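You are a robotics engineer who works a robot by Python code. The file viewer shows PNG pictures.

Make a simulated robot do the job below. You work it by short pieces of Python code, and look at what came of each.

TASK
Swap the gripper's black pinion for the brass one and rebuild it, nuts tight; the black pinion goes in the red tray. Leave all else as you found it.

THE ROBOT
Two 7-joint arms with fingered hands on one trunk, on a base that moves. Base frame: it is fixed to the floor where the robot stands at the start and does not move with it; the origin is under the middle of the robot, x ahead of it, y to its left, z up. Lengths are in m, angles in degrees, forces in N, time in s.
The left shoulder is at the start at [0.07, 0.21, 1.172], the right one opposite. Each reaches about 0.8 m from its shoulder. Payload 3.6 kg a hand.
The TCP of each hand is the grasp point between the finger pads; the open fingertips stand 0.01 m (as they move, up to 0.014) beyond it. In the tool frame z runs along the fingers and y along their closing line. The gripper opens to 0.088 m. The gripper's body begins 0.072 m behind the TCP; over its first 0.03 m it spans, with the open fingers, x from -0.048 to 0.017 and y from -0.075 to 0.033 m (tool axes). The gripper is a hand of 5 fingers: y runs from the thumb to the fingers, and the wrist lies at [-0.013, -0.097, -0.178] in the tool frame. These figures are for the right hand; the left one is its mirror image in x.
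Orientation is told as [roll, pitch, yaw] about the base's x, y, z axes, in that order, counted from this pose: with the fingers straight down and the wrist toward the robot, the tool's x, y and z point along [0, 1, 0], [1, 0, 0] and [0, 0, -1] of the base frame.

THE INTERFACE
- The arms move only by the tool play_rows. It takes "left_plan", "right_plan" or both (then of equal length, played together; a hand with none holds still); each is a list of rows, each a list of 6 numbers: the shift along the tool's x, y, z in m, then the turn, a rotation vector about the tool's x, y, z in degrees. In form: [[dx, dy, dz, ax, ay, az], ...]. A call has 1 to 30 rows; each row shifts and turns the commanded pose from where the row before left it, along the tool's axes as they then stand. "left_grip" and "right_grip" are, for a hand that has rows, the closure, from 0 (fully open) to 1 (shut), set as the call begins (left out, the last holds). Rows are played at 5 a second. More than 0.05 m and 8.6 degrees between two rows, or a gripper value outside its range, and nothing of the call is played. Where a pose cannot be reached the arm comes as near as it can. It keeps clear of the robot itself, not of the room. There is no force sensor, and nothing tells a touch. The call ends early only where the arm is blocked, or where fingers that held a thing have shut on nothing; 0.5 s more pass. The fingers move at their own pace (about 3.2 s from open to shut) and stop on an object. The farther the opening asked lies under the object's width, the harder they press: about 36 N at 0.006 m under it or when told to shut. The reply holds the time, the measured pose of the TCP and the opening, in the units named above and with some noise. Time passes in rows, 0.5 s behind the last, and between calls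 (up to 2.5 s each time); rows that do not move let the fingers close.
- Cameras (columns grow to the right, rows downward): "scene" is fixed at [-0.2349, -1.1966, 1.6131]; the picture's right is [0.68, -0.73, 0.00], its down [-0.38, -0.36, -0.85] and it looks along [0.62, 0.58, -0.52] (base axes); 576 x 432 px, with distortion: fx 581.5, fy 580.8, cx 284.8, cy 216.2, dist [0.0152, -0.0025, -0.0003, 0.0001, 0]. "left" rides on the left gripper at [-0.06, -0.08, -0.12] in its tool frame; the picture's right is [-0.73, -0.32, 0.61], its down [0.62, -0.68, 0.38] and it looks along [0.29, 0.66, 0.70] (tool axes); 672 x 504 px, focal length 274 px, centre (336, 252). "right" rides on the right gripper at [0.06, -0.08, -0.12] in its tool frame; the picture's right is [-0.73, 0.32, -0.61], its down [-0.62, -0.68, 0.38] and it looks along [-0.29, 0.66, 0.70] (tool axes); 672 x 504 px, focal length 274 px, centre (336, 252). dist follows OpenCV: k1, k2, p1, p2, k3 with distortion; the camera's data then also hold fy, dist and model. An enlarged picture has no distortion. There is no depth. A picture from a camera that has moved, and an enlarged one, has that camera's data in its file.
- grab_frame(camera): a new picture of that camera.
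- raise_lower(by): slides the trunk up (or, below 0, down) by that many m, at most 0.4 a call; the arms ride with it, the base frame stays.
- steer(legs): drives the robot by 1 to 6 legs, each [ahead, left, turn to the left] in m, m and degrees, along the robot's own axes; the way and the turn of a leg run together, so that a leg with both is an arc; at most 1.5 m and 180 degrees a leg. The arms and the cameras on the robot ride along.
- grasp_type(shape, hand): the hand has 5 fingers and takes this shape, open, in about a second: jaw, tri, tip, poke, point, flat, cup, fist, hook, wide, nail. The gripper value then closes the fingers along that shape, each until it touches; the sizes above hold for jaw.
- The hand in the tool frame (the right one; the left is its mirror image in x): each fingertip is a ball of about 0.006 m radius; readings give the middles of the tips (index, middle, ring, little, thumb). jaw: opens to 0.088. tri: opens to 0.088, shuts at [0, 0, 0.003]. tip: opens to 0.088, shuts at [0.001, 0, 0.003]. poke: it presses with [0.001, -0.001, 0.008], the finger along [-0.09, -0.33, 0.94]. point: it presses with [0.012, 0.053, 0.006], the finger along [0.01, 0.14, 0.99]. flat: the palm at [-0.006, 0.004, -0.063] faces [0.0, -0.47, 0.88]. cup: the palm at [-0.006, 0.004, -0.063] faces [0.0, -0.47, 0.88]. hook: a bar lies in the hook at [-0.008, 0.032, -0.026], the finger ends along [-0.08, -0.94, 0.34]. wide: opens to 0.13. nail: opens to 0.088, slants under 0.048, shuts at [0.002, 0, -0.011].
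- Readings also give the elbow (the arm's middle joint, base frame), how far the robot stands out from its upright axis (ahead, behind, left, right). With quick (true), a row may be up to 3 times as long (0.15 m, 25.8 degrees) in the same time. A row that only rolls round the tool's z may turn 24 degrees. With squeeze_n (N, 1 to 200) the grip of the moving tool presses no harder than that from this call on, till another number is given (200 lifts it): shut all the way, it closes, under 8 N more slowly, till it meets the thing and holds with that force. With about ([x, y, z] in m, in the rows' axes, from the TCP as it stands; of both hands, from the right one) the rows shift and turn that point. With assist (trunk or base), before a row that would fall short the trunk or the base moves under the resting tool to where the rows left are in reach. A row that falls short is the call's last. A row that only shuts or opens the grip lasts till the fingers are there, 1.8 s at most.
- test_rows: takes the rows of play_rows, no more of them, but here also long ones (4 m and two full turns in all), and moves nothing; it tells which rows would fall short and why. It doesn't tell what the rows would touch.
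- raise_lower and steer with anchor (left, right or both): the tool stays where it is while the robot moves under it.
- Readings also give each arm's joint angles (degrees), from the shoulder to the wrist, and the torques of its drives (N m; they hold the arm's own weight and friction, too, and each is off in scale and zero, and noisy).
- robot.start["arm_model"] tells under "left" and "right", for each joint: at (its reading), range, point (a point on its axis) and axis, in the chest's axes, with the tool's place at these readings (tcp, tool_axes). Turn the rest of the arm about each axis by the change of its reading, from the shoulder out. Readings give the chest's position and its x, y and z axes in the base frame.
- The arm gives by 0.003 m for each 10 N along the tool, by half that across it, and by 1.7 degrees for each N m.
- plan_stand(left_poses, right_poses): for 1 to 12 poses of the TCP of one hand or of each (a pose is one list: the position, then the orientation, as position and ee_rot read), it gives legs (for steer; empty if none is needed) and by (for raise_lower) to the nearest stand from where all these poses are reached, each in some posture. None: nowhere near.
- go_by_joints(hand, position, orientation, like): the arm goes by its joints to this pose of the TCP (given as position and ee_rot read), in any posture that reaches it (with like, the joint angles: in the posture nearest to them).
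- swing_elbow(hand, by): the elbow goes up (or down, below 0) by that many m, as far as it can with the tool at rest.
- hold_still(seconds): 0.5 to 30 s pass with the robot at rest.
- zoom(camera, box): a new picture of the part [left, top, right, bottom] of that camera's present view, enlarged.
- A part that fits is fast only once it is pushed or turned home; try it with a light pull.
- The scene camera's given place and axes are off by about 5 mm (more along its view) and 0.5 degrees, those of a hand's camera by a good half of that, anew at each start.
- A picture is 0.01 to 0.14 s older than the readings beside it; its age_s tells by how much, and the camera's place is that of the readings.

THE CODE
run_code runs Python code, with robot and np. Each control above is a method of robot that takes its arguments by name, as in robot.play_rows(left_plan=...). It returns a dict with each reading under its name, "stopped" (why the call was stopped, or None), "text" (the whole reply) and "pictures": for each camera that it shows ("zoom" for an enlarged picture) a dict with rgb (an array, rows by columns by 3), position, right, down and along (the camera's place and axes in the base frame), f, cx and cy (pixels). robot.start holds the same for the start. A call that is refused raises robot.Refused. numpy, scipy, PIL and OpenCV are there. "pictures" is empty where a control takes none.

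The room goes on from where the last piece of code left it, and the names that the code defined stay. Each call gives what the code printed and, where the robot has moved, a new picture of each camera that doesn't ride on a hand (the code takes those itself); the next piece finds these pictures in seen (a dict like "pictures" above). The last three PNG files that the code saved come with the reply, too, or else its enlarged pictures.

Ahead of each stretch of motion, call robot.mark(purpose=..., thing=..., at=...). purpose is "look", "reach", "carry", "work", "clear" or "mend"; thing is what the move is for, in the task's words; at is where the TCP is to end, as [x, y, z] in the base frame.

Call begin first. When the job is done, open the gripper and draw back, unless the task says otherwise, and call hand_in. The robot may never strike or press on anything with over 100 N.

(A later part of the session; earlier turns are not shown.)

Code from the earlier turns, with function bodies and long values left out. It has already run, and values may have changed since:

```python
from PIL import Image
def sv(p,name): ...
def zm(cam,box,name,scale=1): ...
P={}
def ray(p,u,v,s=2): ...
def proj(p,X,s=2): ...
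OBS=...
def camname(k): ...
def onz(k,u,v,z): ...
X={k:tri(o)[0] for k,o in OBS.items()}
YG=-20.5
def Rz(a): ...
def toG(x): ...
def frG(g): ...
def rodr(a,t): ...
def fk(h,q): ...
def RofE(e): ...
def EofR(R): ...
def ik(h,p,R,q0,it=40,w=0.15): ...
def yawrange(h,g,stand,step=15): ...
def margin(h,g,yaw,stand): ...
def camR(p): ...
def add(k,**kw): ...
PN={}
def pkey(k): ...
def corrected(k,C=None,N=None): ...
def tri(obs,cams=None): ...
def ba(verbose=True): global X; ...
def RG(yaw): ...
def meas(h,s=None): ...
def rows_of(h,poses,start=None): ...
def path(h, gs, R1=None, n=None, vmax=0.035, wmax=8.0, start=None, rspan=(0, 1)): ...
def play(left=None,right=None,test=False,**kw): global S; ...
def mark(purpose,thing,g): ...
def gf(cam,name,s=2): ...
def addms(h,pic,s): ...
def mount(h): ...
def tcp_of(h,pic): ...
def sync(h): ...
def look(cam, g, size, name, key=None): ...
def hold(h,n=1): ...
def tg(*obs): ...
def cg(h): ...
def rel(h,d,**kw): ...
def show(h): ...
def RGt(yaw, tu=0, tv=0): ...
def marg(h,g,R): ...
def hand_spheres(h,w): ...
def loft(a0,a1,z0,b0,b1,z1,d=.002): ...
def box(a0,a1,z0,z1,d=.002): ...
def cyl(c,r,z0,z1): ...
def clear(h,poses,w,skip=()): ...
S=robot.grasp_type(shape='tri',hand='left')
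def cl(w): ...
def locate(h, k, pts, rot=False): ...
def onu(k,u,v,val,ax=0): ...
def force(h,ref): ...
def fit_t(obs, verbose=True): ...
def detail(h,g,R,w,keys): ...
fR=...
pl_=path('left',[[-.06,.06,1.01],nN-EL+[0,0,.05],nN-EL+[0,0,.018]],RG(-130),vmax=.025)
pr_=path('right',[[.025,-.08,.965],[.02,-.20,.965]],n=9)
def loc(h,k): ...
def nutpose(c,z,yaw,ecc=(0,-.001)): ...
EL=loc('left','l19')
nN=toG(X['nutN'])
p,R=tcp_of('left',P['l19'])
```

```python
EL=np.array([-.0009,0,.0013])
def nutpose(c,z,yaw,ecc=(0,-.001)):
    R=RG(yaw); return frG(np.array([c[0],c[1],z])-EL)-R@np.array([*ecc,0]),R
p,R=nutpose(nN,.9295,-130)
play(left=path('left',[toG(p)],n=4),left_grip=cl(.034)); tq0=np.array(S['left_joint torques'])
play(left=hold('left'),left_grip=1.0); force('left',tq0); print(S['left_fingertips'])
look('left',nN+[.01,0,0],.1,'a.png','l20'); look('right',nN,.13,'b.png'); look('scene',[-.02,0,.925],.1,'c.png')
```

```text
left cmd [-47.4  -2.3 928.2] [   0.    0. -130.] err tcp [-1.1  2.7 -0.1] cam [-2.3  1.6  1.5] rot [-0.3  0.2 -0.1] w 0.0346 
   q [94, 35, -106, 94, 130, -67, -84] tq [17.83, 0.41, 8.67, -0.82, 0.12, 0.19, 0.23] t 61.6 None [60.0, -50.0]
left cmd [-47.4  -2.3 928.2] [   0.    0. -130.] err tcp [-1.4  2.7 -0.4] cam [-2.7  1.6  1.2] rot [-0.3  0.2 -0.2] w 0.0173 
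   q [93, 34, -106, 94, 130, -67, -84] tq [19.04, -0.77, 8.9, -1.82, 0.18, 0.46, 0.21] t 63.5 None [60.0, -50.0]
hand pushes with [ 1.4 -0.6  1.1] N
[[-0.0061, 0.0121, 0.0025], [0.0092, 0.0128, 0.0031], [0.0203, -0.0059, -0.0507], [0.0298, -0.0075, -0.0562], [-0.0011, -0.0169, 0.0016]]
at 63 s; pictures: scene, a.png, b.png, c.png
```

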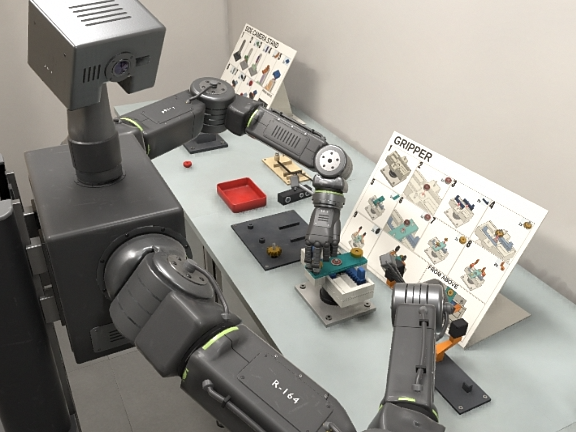

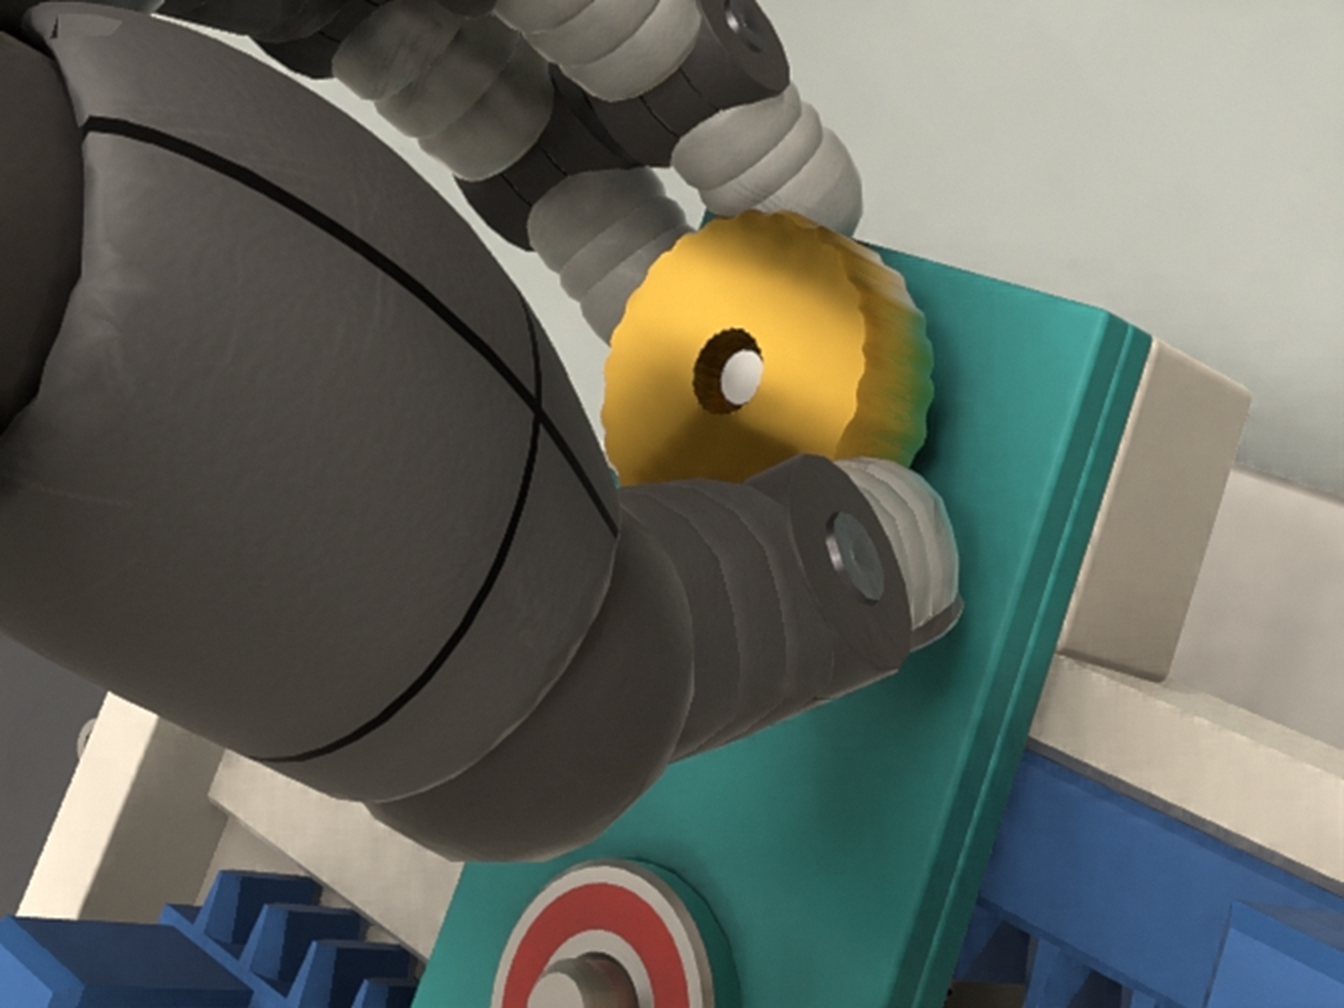

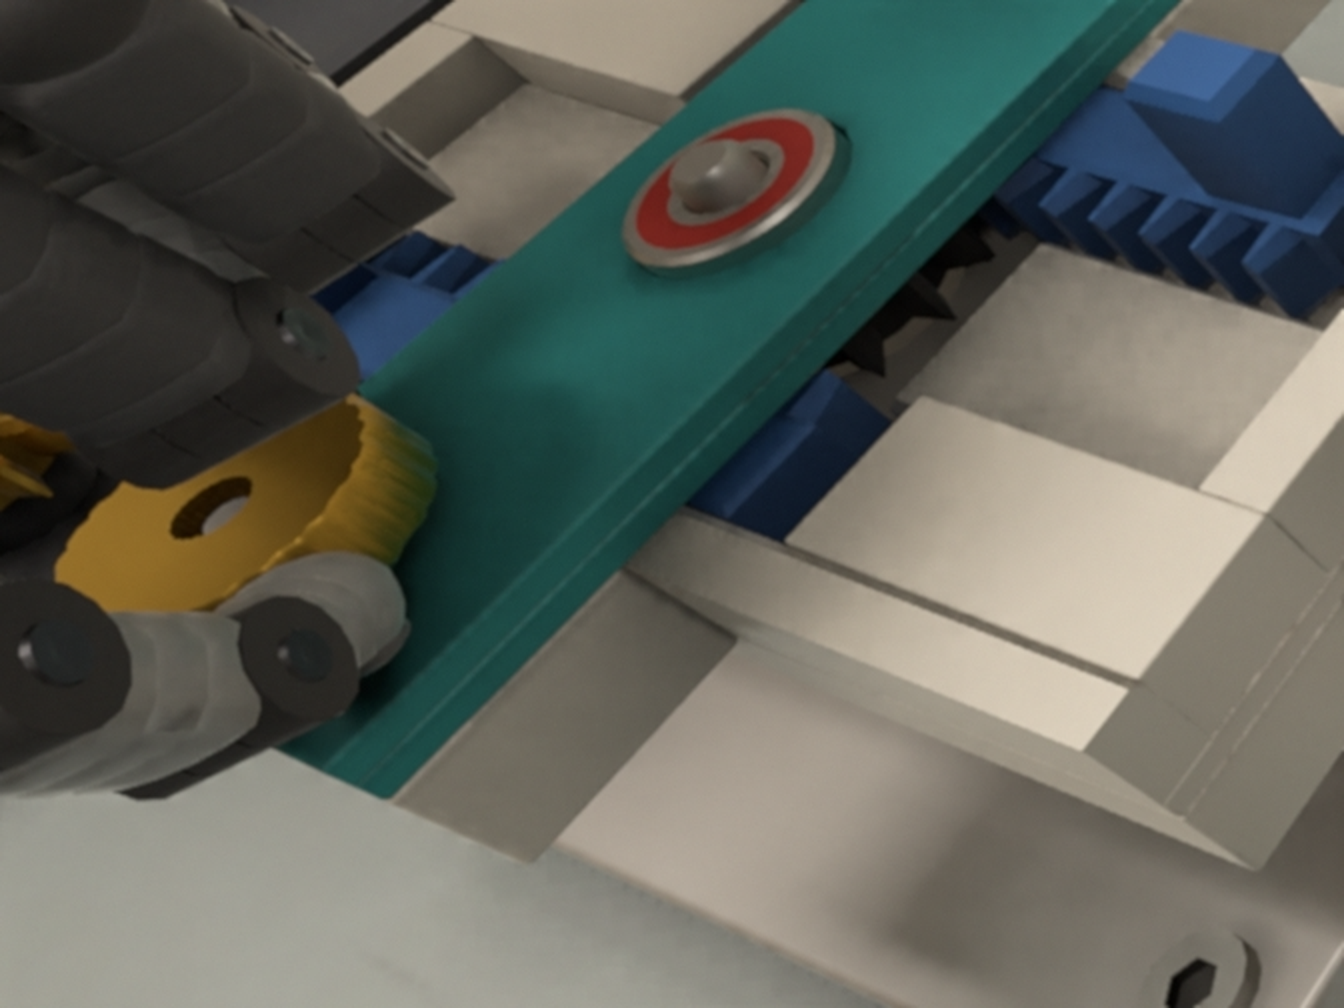

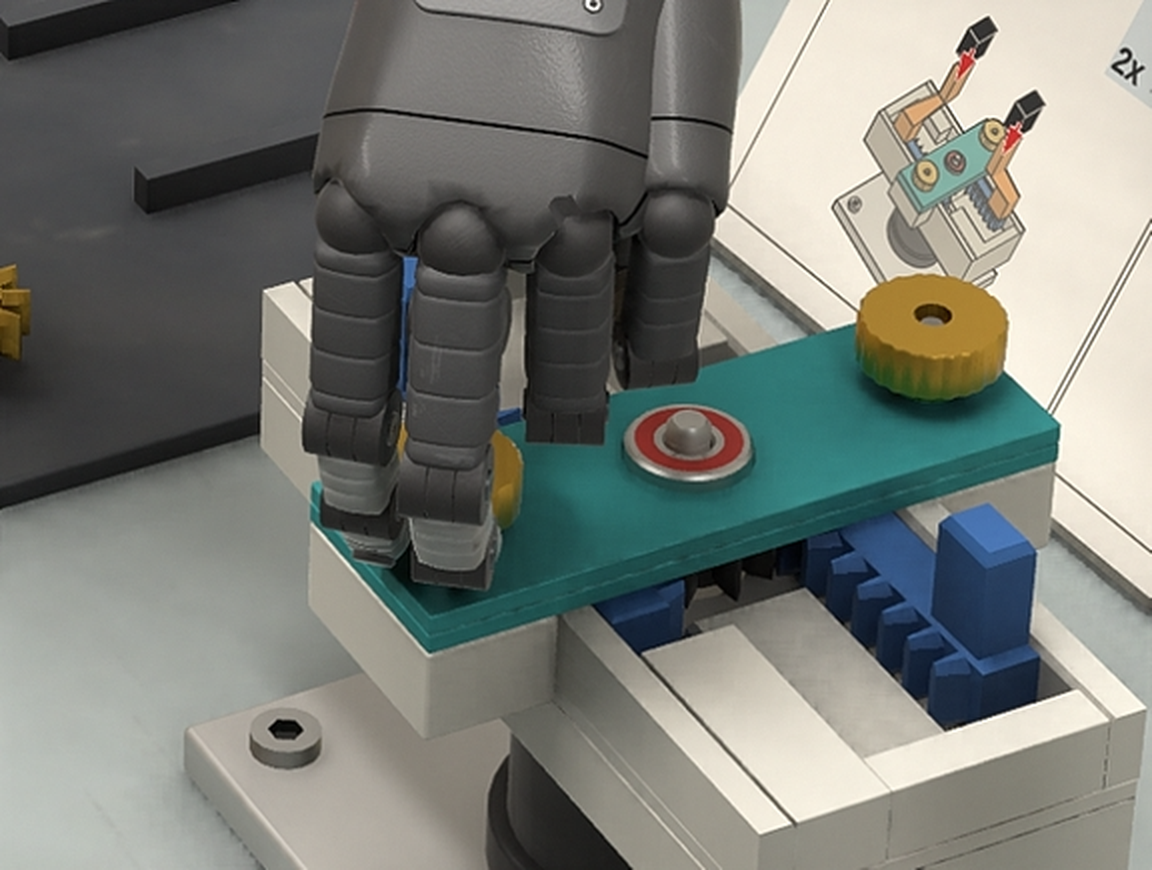

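```python
def in_tool(h,k,u,v,z):
    # where the pixel's ray meets the plane tool z = z, in tool axes
    p,R=tcp_of(h,P[k]); o,d=ray(corrected(k,N={}),u,v); o=R.T@(o-p); d=R.T@d; return o+d*(z-o[2])/d[2]
print(in_tool('left','l20',728,371,-.0015)*1000)
locate('left','l20',[(X['nutN'],728,371),(X['cov_nl'],1106,310)])
def stroke(c,y0,y1,z0,z1,step=15,ecc=(0,-.001)):
    n=1
    while True:
        w=np.minimum(1,np.minimum(np.arange(n)+1,n-np.arange(n))/2.); 
        if w.max()/w.sum()*abs(y1-y0)<=step: break
        n+=1
    return [nutpose(c,z0+(z1-z0)*s,y0+(y1-y0)*s,ecc) for s in np.cumsum(w)/w.sum()]
mark('work','near nut',nN+[0,0,-.001])
st=stroke(nN,-130,50,.9295,.9303)
try: play(left=st); QK={}
except robot.Refused as ex:
    print('refused',ex); QK=dict(quick=True); play(left=st,**QK)
print(S['left_fingertips'],S['left_elbow'],S['chest position'])
look('left',nN+[.01,0,0],.1,'a.png','l21'); look('right',nN,.13,'b.png','r21'); look('scene',[-.02,0,.925],.1,'c.png','s21')
```

```text
[ 1.6247 -0.6605 -1.5   ]
seen err [-1.8  1.2  1. ] res [0.2  0.18]
left cmd [-46.1  -0.8 929. ] [ 0.  0. 50.] err tcp [-1.6 -0.8  0.6] cam [-0.3 -0.6 -0.7] rot [-0.1 -0.2 -0.3] w 0.0142 
   q [117, 8, -128, 116, 82, -81, 153] tq [16.67, 2.43, 2.39, -1.27, 0.47, -2.14, 0.12] t 66.7 None [100.0, -60.0]
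[[-0.0068, 0.0117, 0.0029], [0.0096, 0.0124, 0.0032], [0.0211, -0.0037, -0.0551], [0.0312, -0.0054, -0.0593], [0.0004, -0.0161, 0.0026]] [0.4729, -0.4122, 1.2937] [0.0672, -0.5108, 1.1705]
at 67 s; pictures: scene, a.png, b.png, c.png
```

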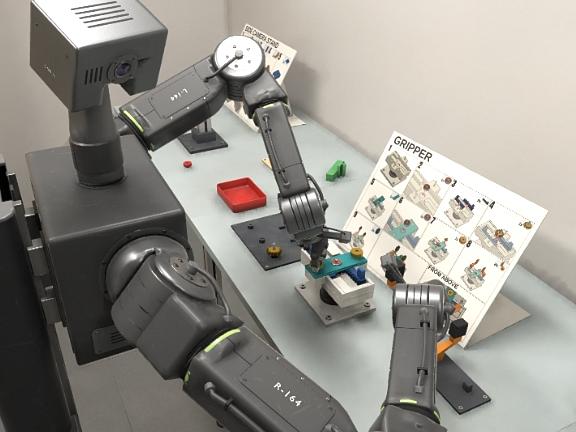

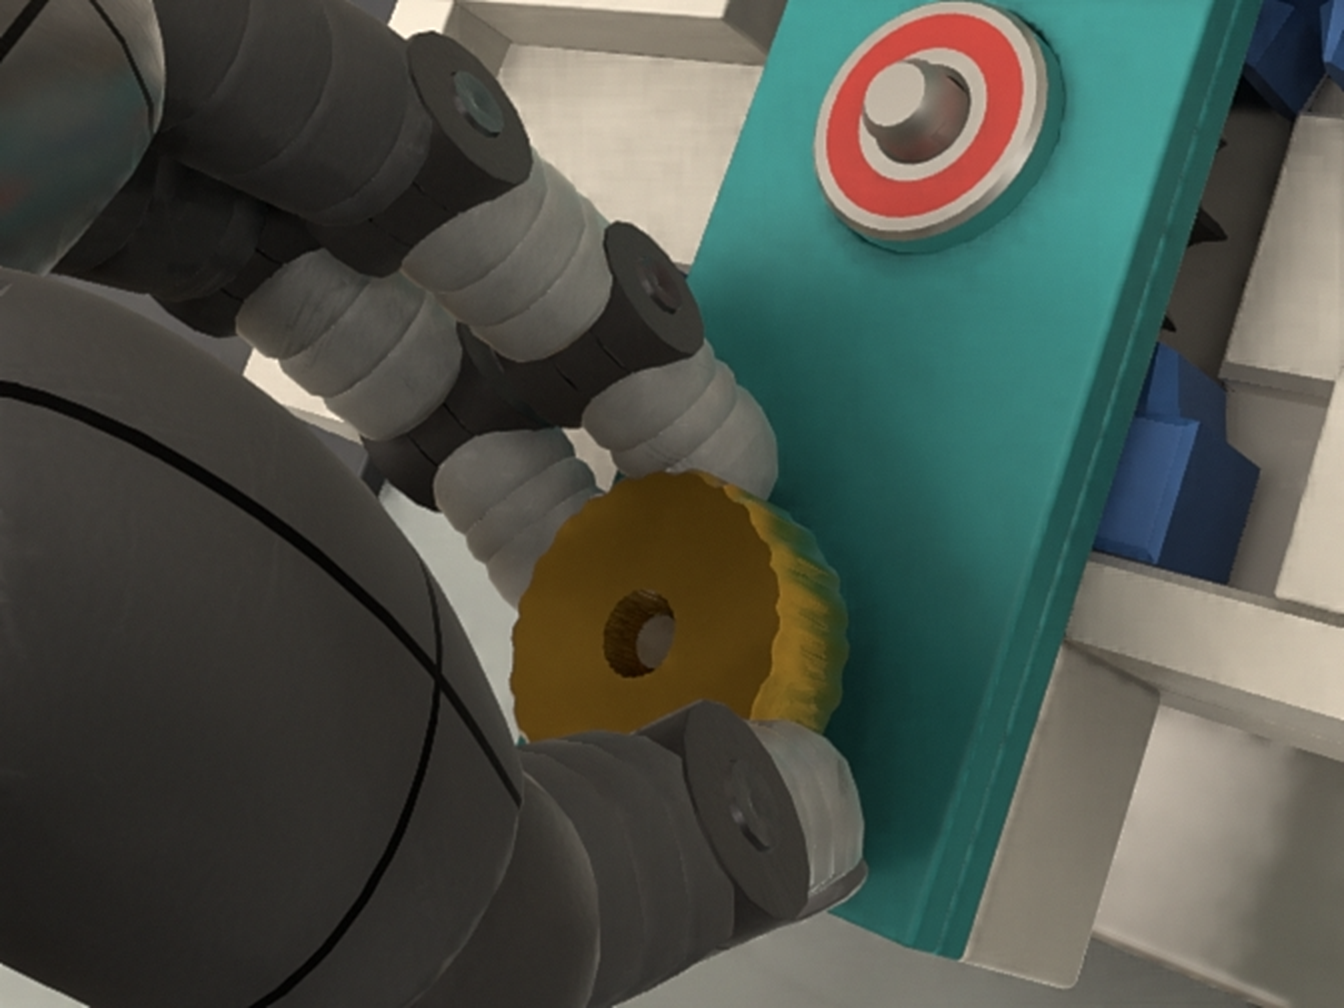

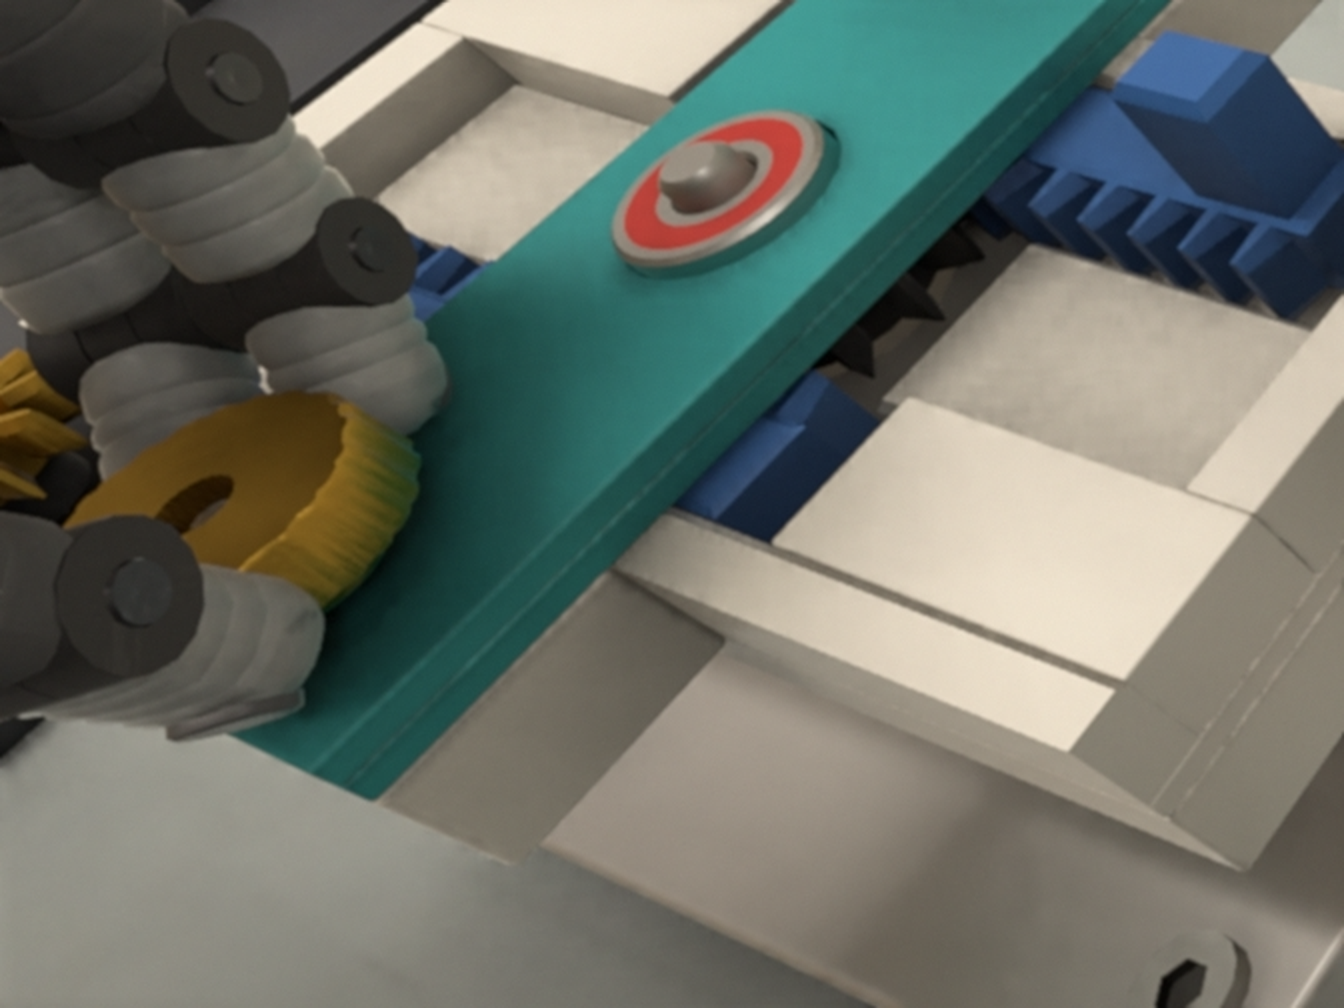

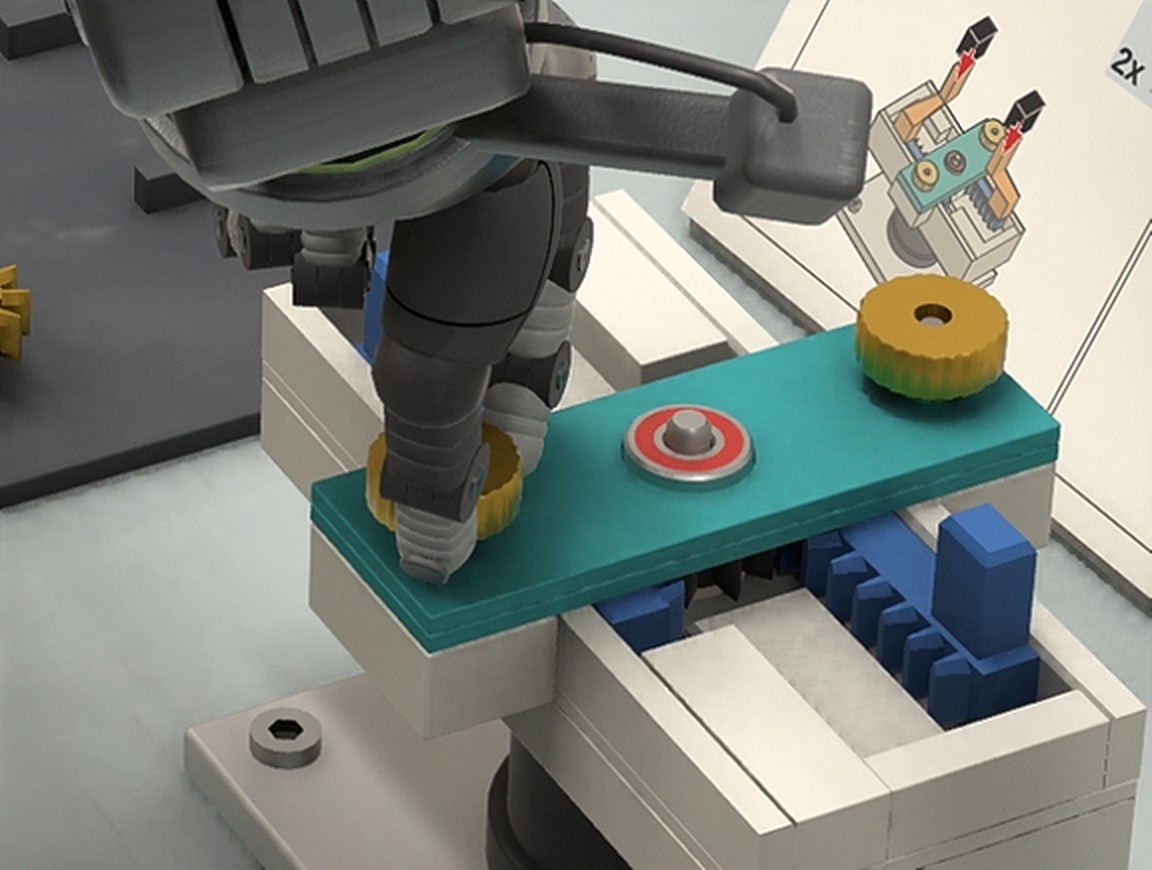

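```python
def nutz(k,u,v,c):
    o,d=ray(corrected(k),u,v); o=toG(o); d=d@Rz(YG); t=((c[:2]-o[:2])@d[:2])/(d[:2]@d[:2]); x=o+t*d
    print('z',round(x[2]*1000,2),'miss',np.round((x[:2]-c[:2])*1000,2)); return x[2]
nutz('r19',161,783,nN); nutz('r21',194,505,nN)
EL=np.array([-.0012,.0002,.0008]); ECC=(.0007,-.001)
play(left=[nutpose(nN,.930,y) for y in range(50,-181,-10)],test=True)
NUT=dict(c=nN,z=.9303,yaw=50,turned=180)
import io,contextlib
def quiet(f,*a,**k):
    b=io.StringIO()
    with contextlib.redirect_stdout(b): r=f(*a,**k)
    if S['stopped']: print(b.getvalue()); raise RuntimeError('stopped')
    return r
def back(y,w=.034):
    quiet(play,left=hold('left')+stroke(NUT['c'],NUT['yaw'],y,NUT['z'],NUT['z'],22,ECC),left_grip=cl(w)); NUT['yaw']=y
def turn(y,dz,sq=15,step=18):
    quiet(play,left=hold('left')+stroke(NUT['c'],NUT['yaw'],y,NUT['z'],NUT['z']+dz,step,ECC),left_grip=1.0,squeeze_n=sq)
    NUT['turned']+=y-NUT['yaw']; NUT['yaw']=y; NUT['z']+=dz
back(-150); show('left')
turn(35,.0007); show('left')
back(-150); turn(35,.0007); show('left'); print(NUT)
look('left',nN+[.0,0,0],.1,'a.png','l22'); look('right',nN,.13,'b.png','r22'); look('scene',[-.02,0,.925],.1,'c.png','s22')
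```

```text
z 931.13 miss [-0.07  0.  ]
z 933.38 miss [-0.69  0.03]
24 every row is in reach
left fingertips at the last pose, as now bent (base frame): [[0.489, -0.588, 0.927], [0.483, -0.602, 0.927], [0.495, -0.62, 0.985], [0.492, -0.63, 0.989], [0.513, -0.604, 0.928]]
left cmd [-47.7  -1.7 929.5] [   0.    0. -150.] err tcp [-1.   2.  -0.2] cam [-1.6  1.2  1. ] rot [-0.4  0.3 -0.1] w 0.0351 
   q [95, 28, -109, 87, 134, -78, -102] tq [19.99, -0.44, 7.85, -1.83, 0.13, -0.23, 0.18] t 70.6 None [40.0, -80.0]
left cmd [-45.2  -1.8 930.2] [ 0.  0. 35.] err tcp [0.1 0.2 2. ] cam [-0.5 -0.3  0.9] rot [-0.2 -0.1  0. ] w 0.0181 
   q [117, 12, -128, 121, 72, -78, 145] tq [16.59, 1.93, 2.71, -1.21, 0.57, -1.91, 0.1] t 75.0 None [90.0, -80.0]
left cmd [-45.2  -1.8 930.9] [ 0.  0. 35.] err tcp [-0.5  2.2  1.1] cam [-0.7  0.5  1.7] rot [-0.2 -0.1 -0.1] w 0.0164 
   q [118, 11, -129, 121, 73, -77, 145] tq [17.86, 0.57, 6.61, -2.9, -0.35, -0.41, 0.3] t 83.1 None [90.0, -80.0]
{'c': array([-0.0477, -0.0016,  0.931 ]), 'z': 0.9317000000000001, 'yaw': 35, 'turned': 550}
at 83 s; pictures: scene, a.png, b.png, c.png
```

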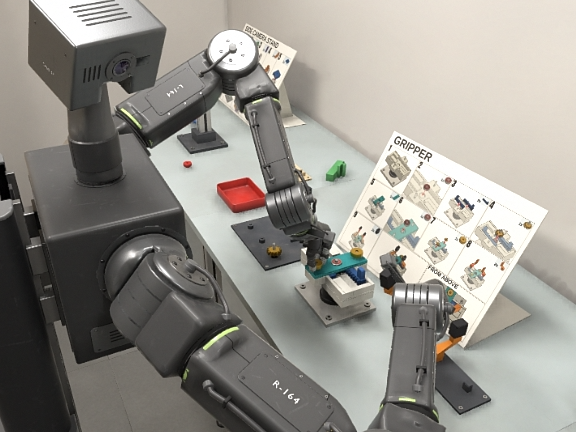

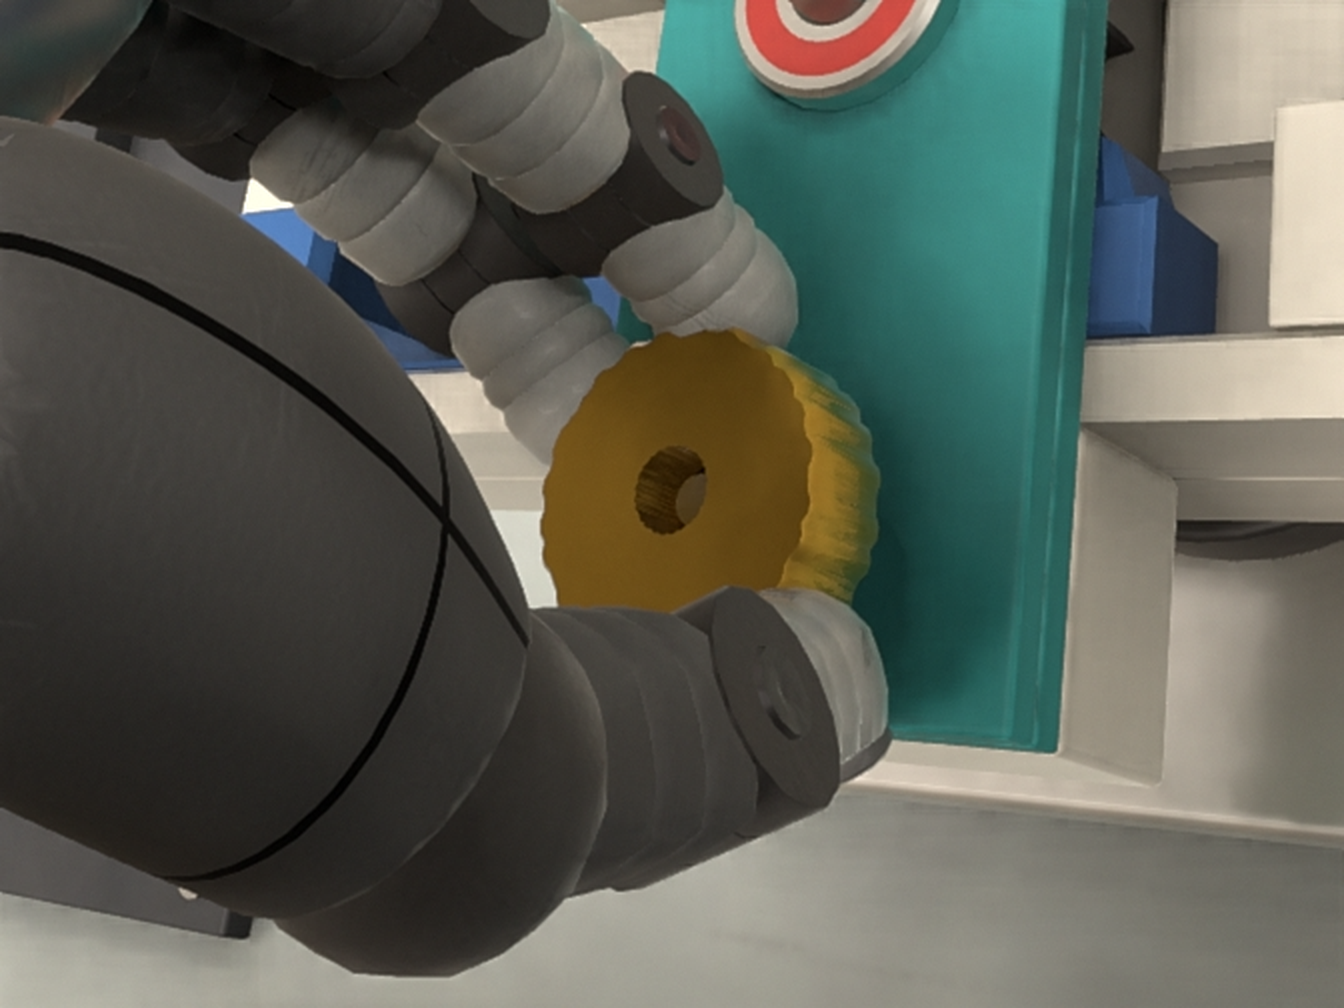

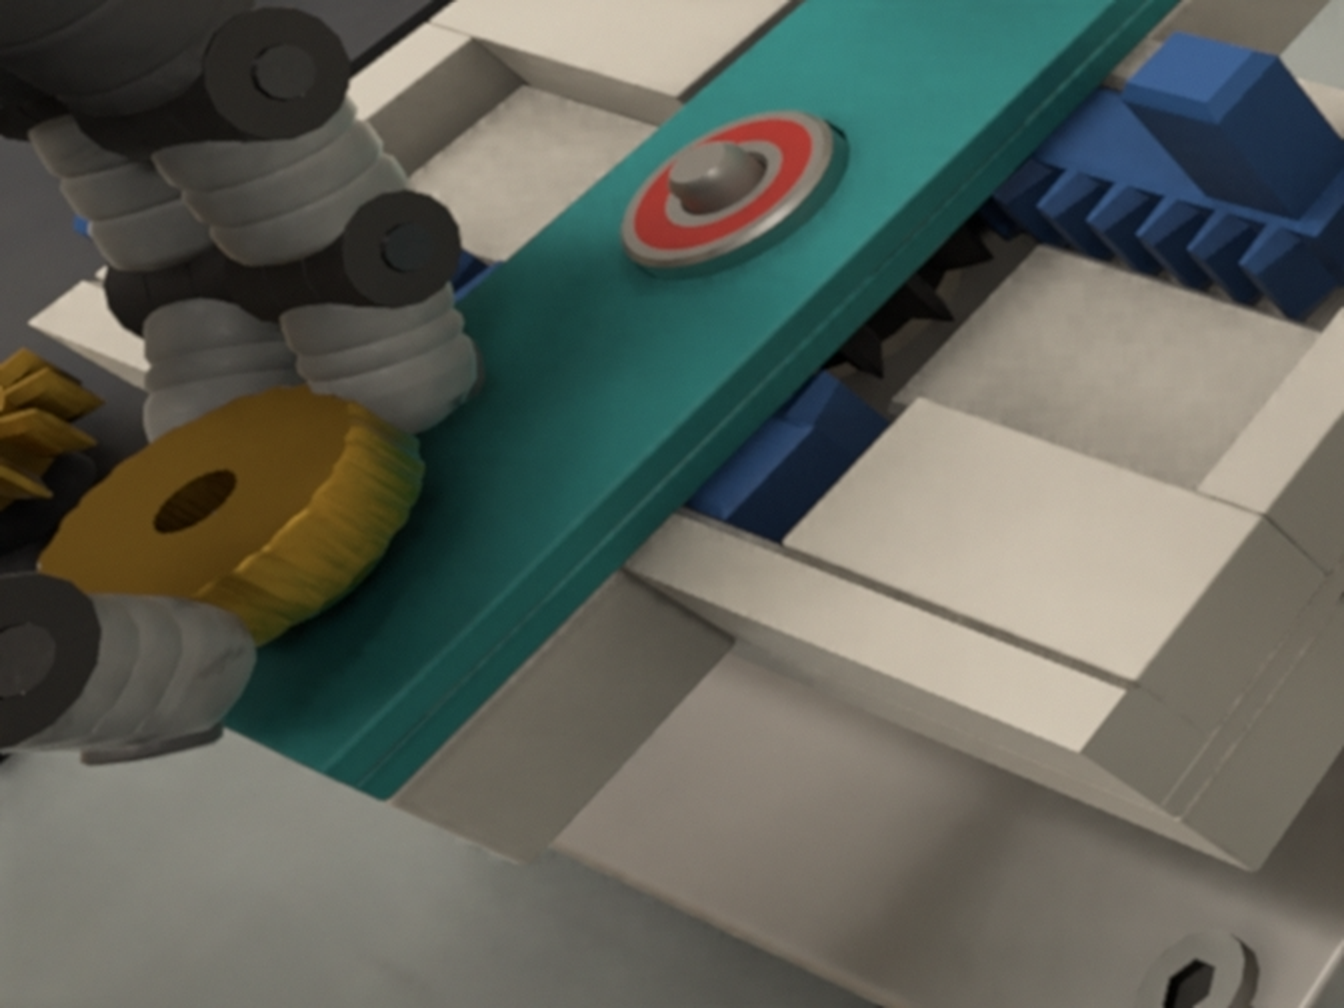

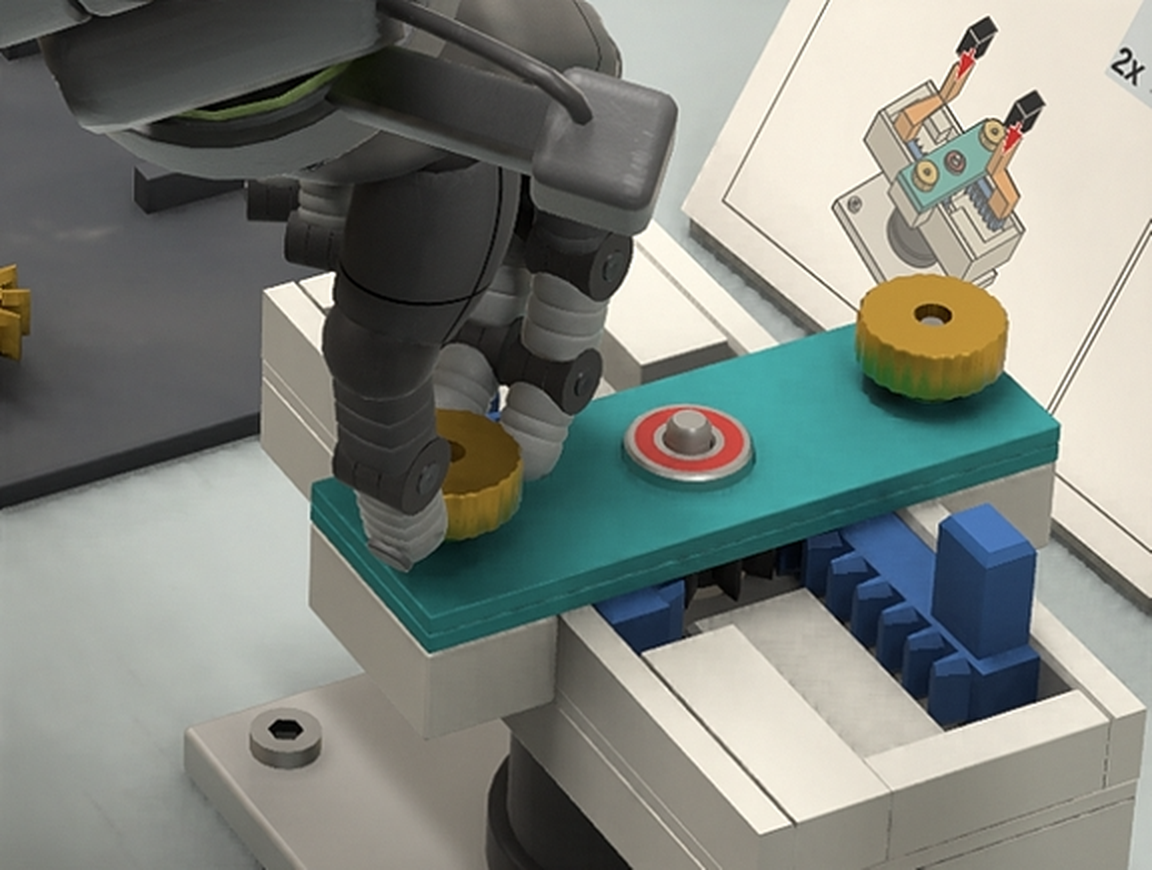

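```python
print(S['right_width'],S['right_fingertips'],S['right_position'])
look('scene',[0.0,-.2,.99],.15,'c.png'); gf('right','a.png'); gf('left','b.png');
```

```text
0.0067 [[0.0075, 0.0091, 0.0018], [-0.0059, 0.0134, 0.0036], [-0.021, -0.0032, -0.0546], [-0.0314, -0.0049, -0.0593], [-0.0072, -0.0103, 0.0009]] [0.4928, -0.8101, 0.9639]
at 83 s; pictures: c.png, a.png, b.png
```

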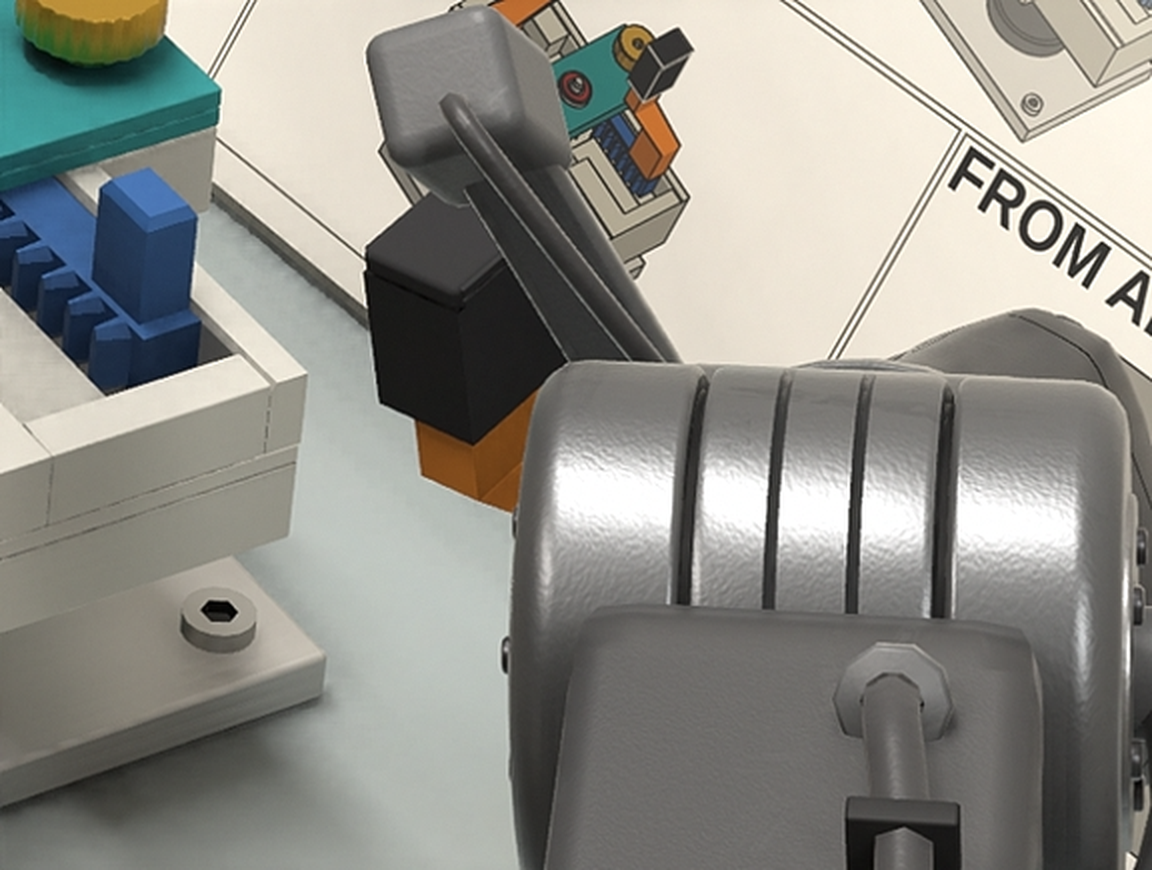

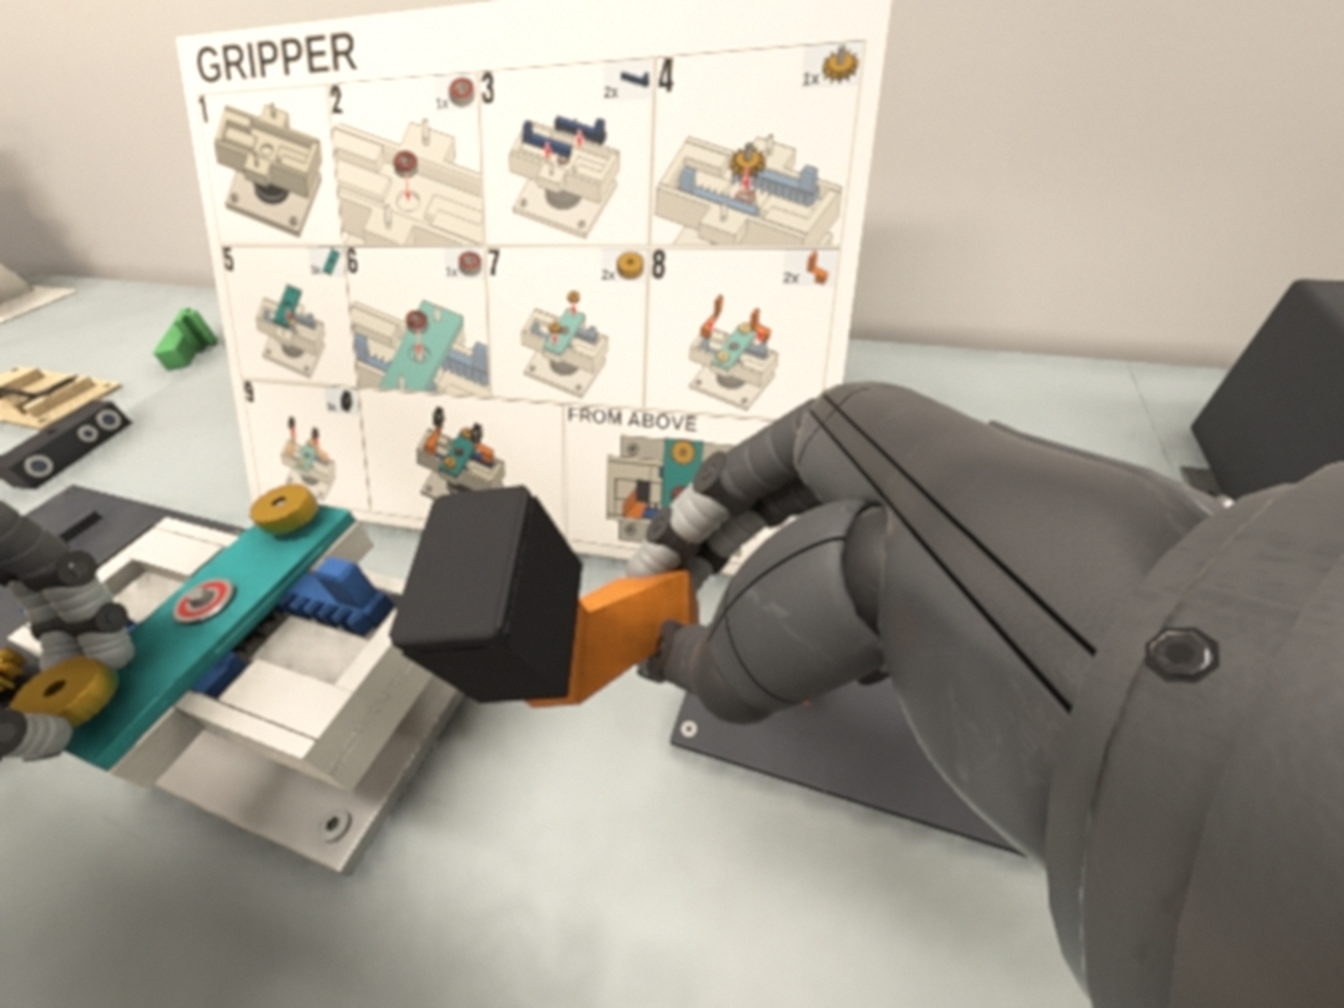

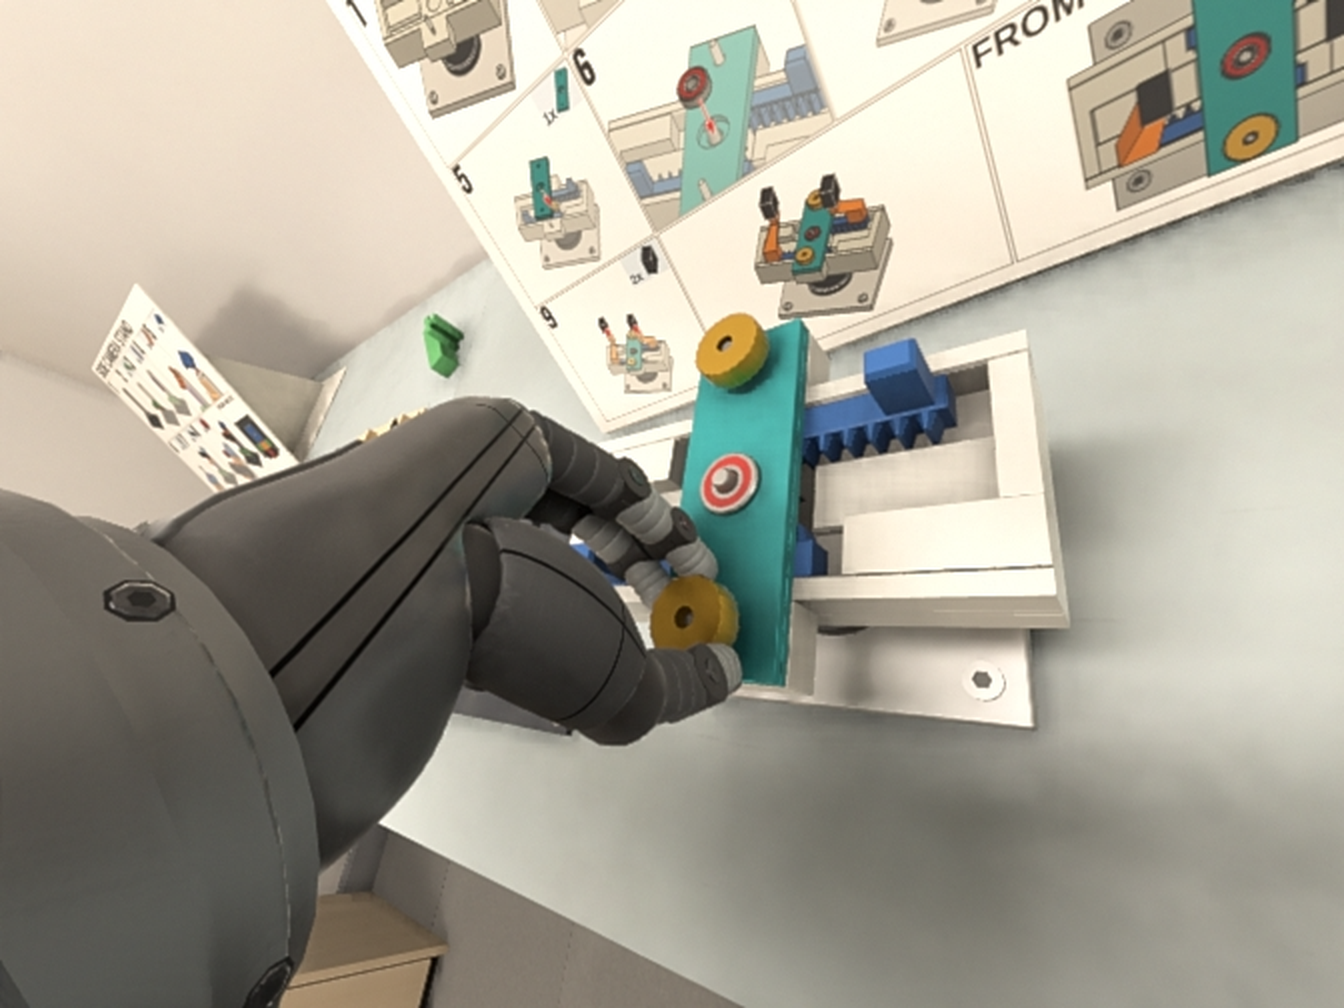

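```python
P['r23']=zm('right',[185,230,375,372],'a.png',2)
P['r24']=zm('right',[255,265,375,355],'b.png',2)
im=P['r23']['rgb'].astype(float); Image.fromarray((255*(im/255)**.5).astype('uint8')).resize((1344,1008),Image.LANCZOS).save('a.png')
look('scene',[0.0,-.2,.99],.15,'c.png','s23')
f0=fR
for uv,val,ax in [((195,593),f0[0]-.0342,0),((362,343),f0[0]-.0142,0),((54,555),f0[0]-.0342,0),((108,517),f0[0]-.0372,0),((373,169),f0[0]-.0112,0)]:
    print(np.round((onu('r15',*uv,val,ax)-f0)*1000,1))
print(np.round((onu('l15',557,172,f0[0]-.0372)-f0)*1000,1),np.round((onu('l15',698,351,f0[0]-.0372)-f0)*1000,1),np.round((onu('l15',737,476,f0[0]-.0342)-f0)*1000,1),np.round((onu('l15',713,559,f0[0]-.0342)-f0)*1000,1))
```

```text
[-34.2   7.5  46.5]
[-14.2   8.4  45.7]
[-34.2  18.1  46.2]
[-37.2   5.5  59.6]
[-11.2   4.3  60.5]
[-37.2   5.4  85.4] [-37.2   4.7  60.6] [-34.2   7.7  46.9] [-34.2  18.   46.7]
at 83 s; pictures: b.png, a.png, c.png
```

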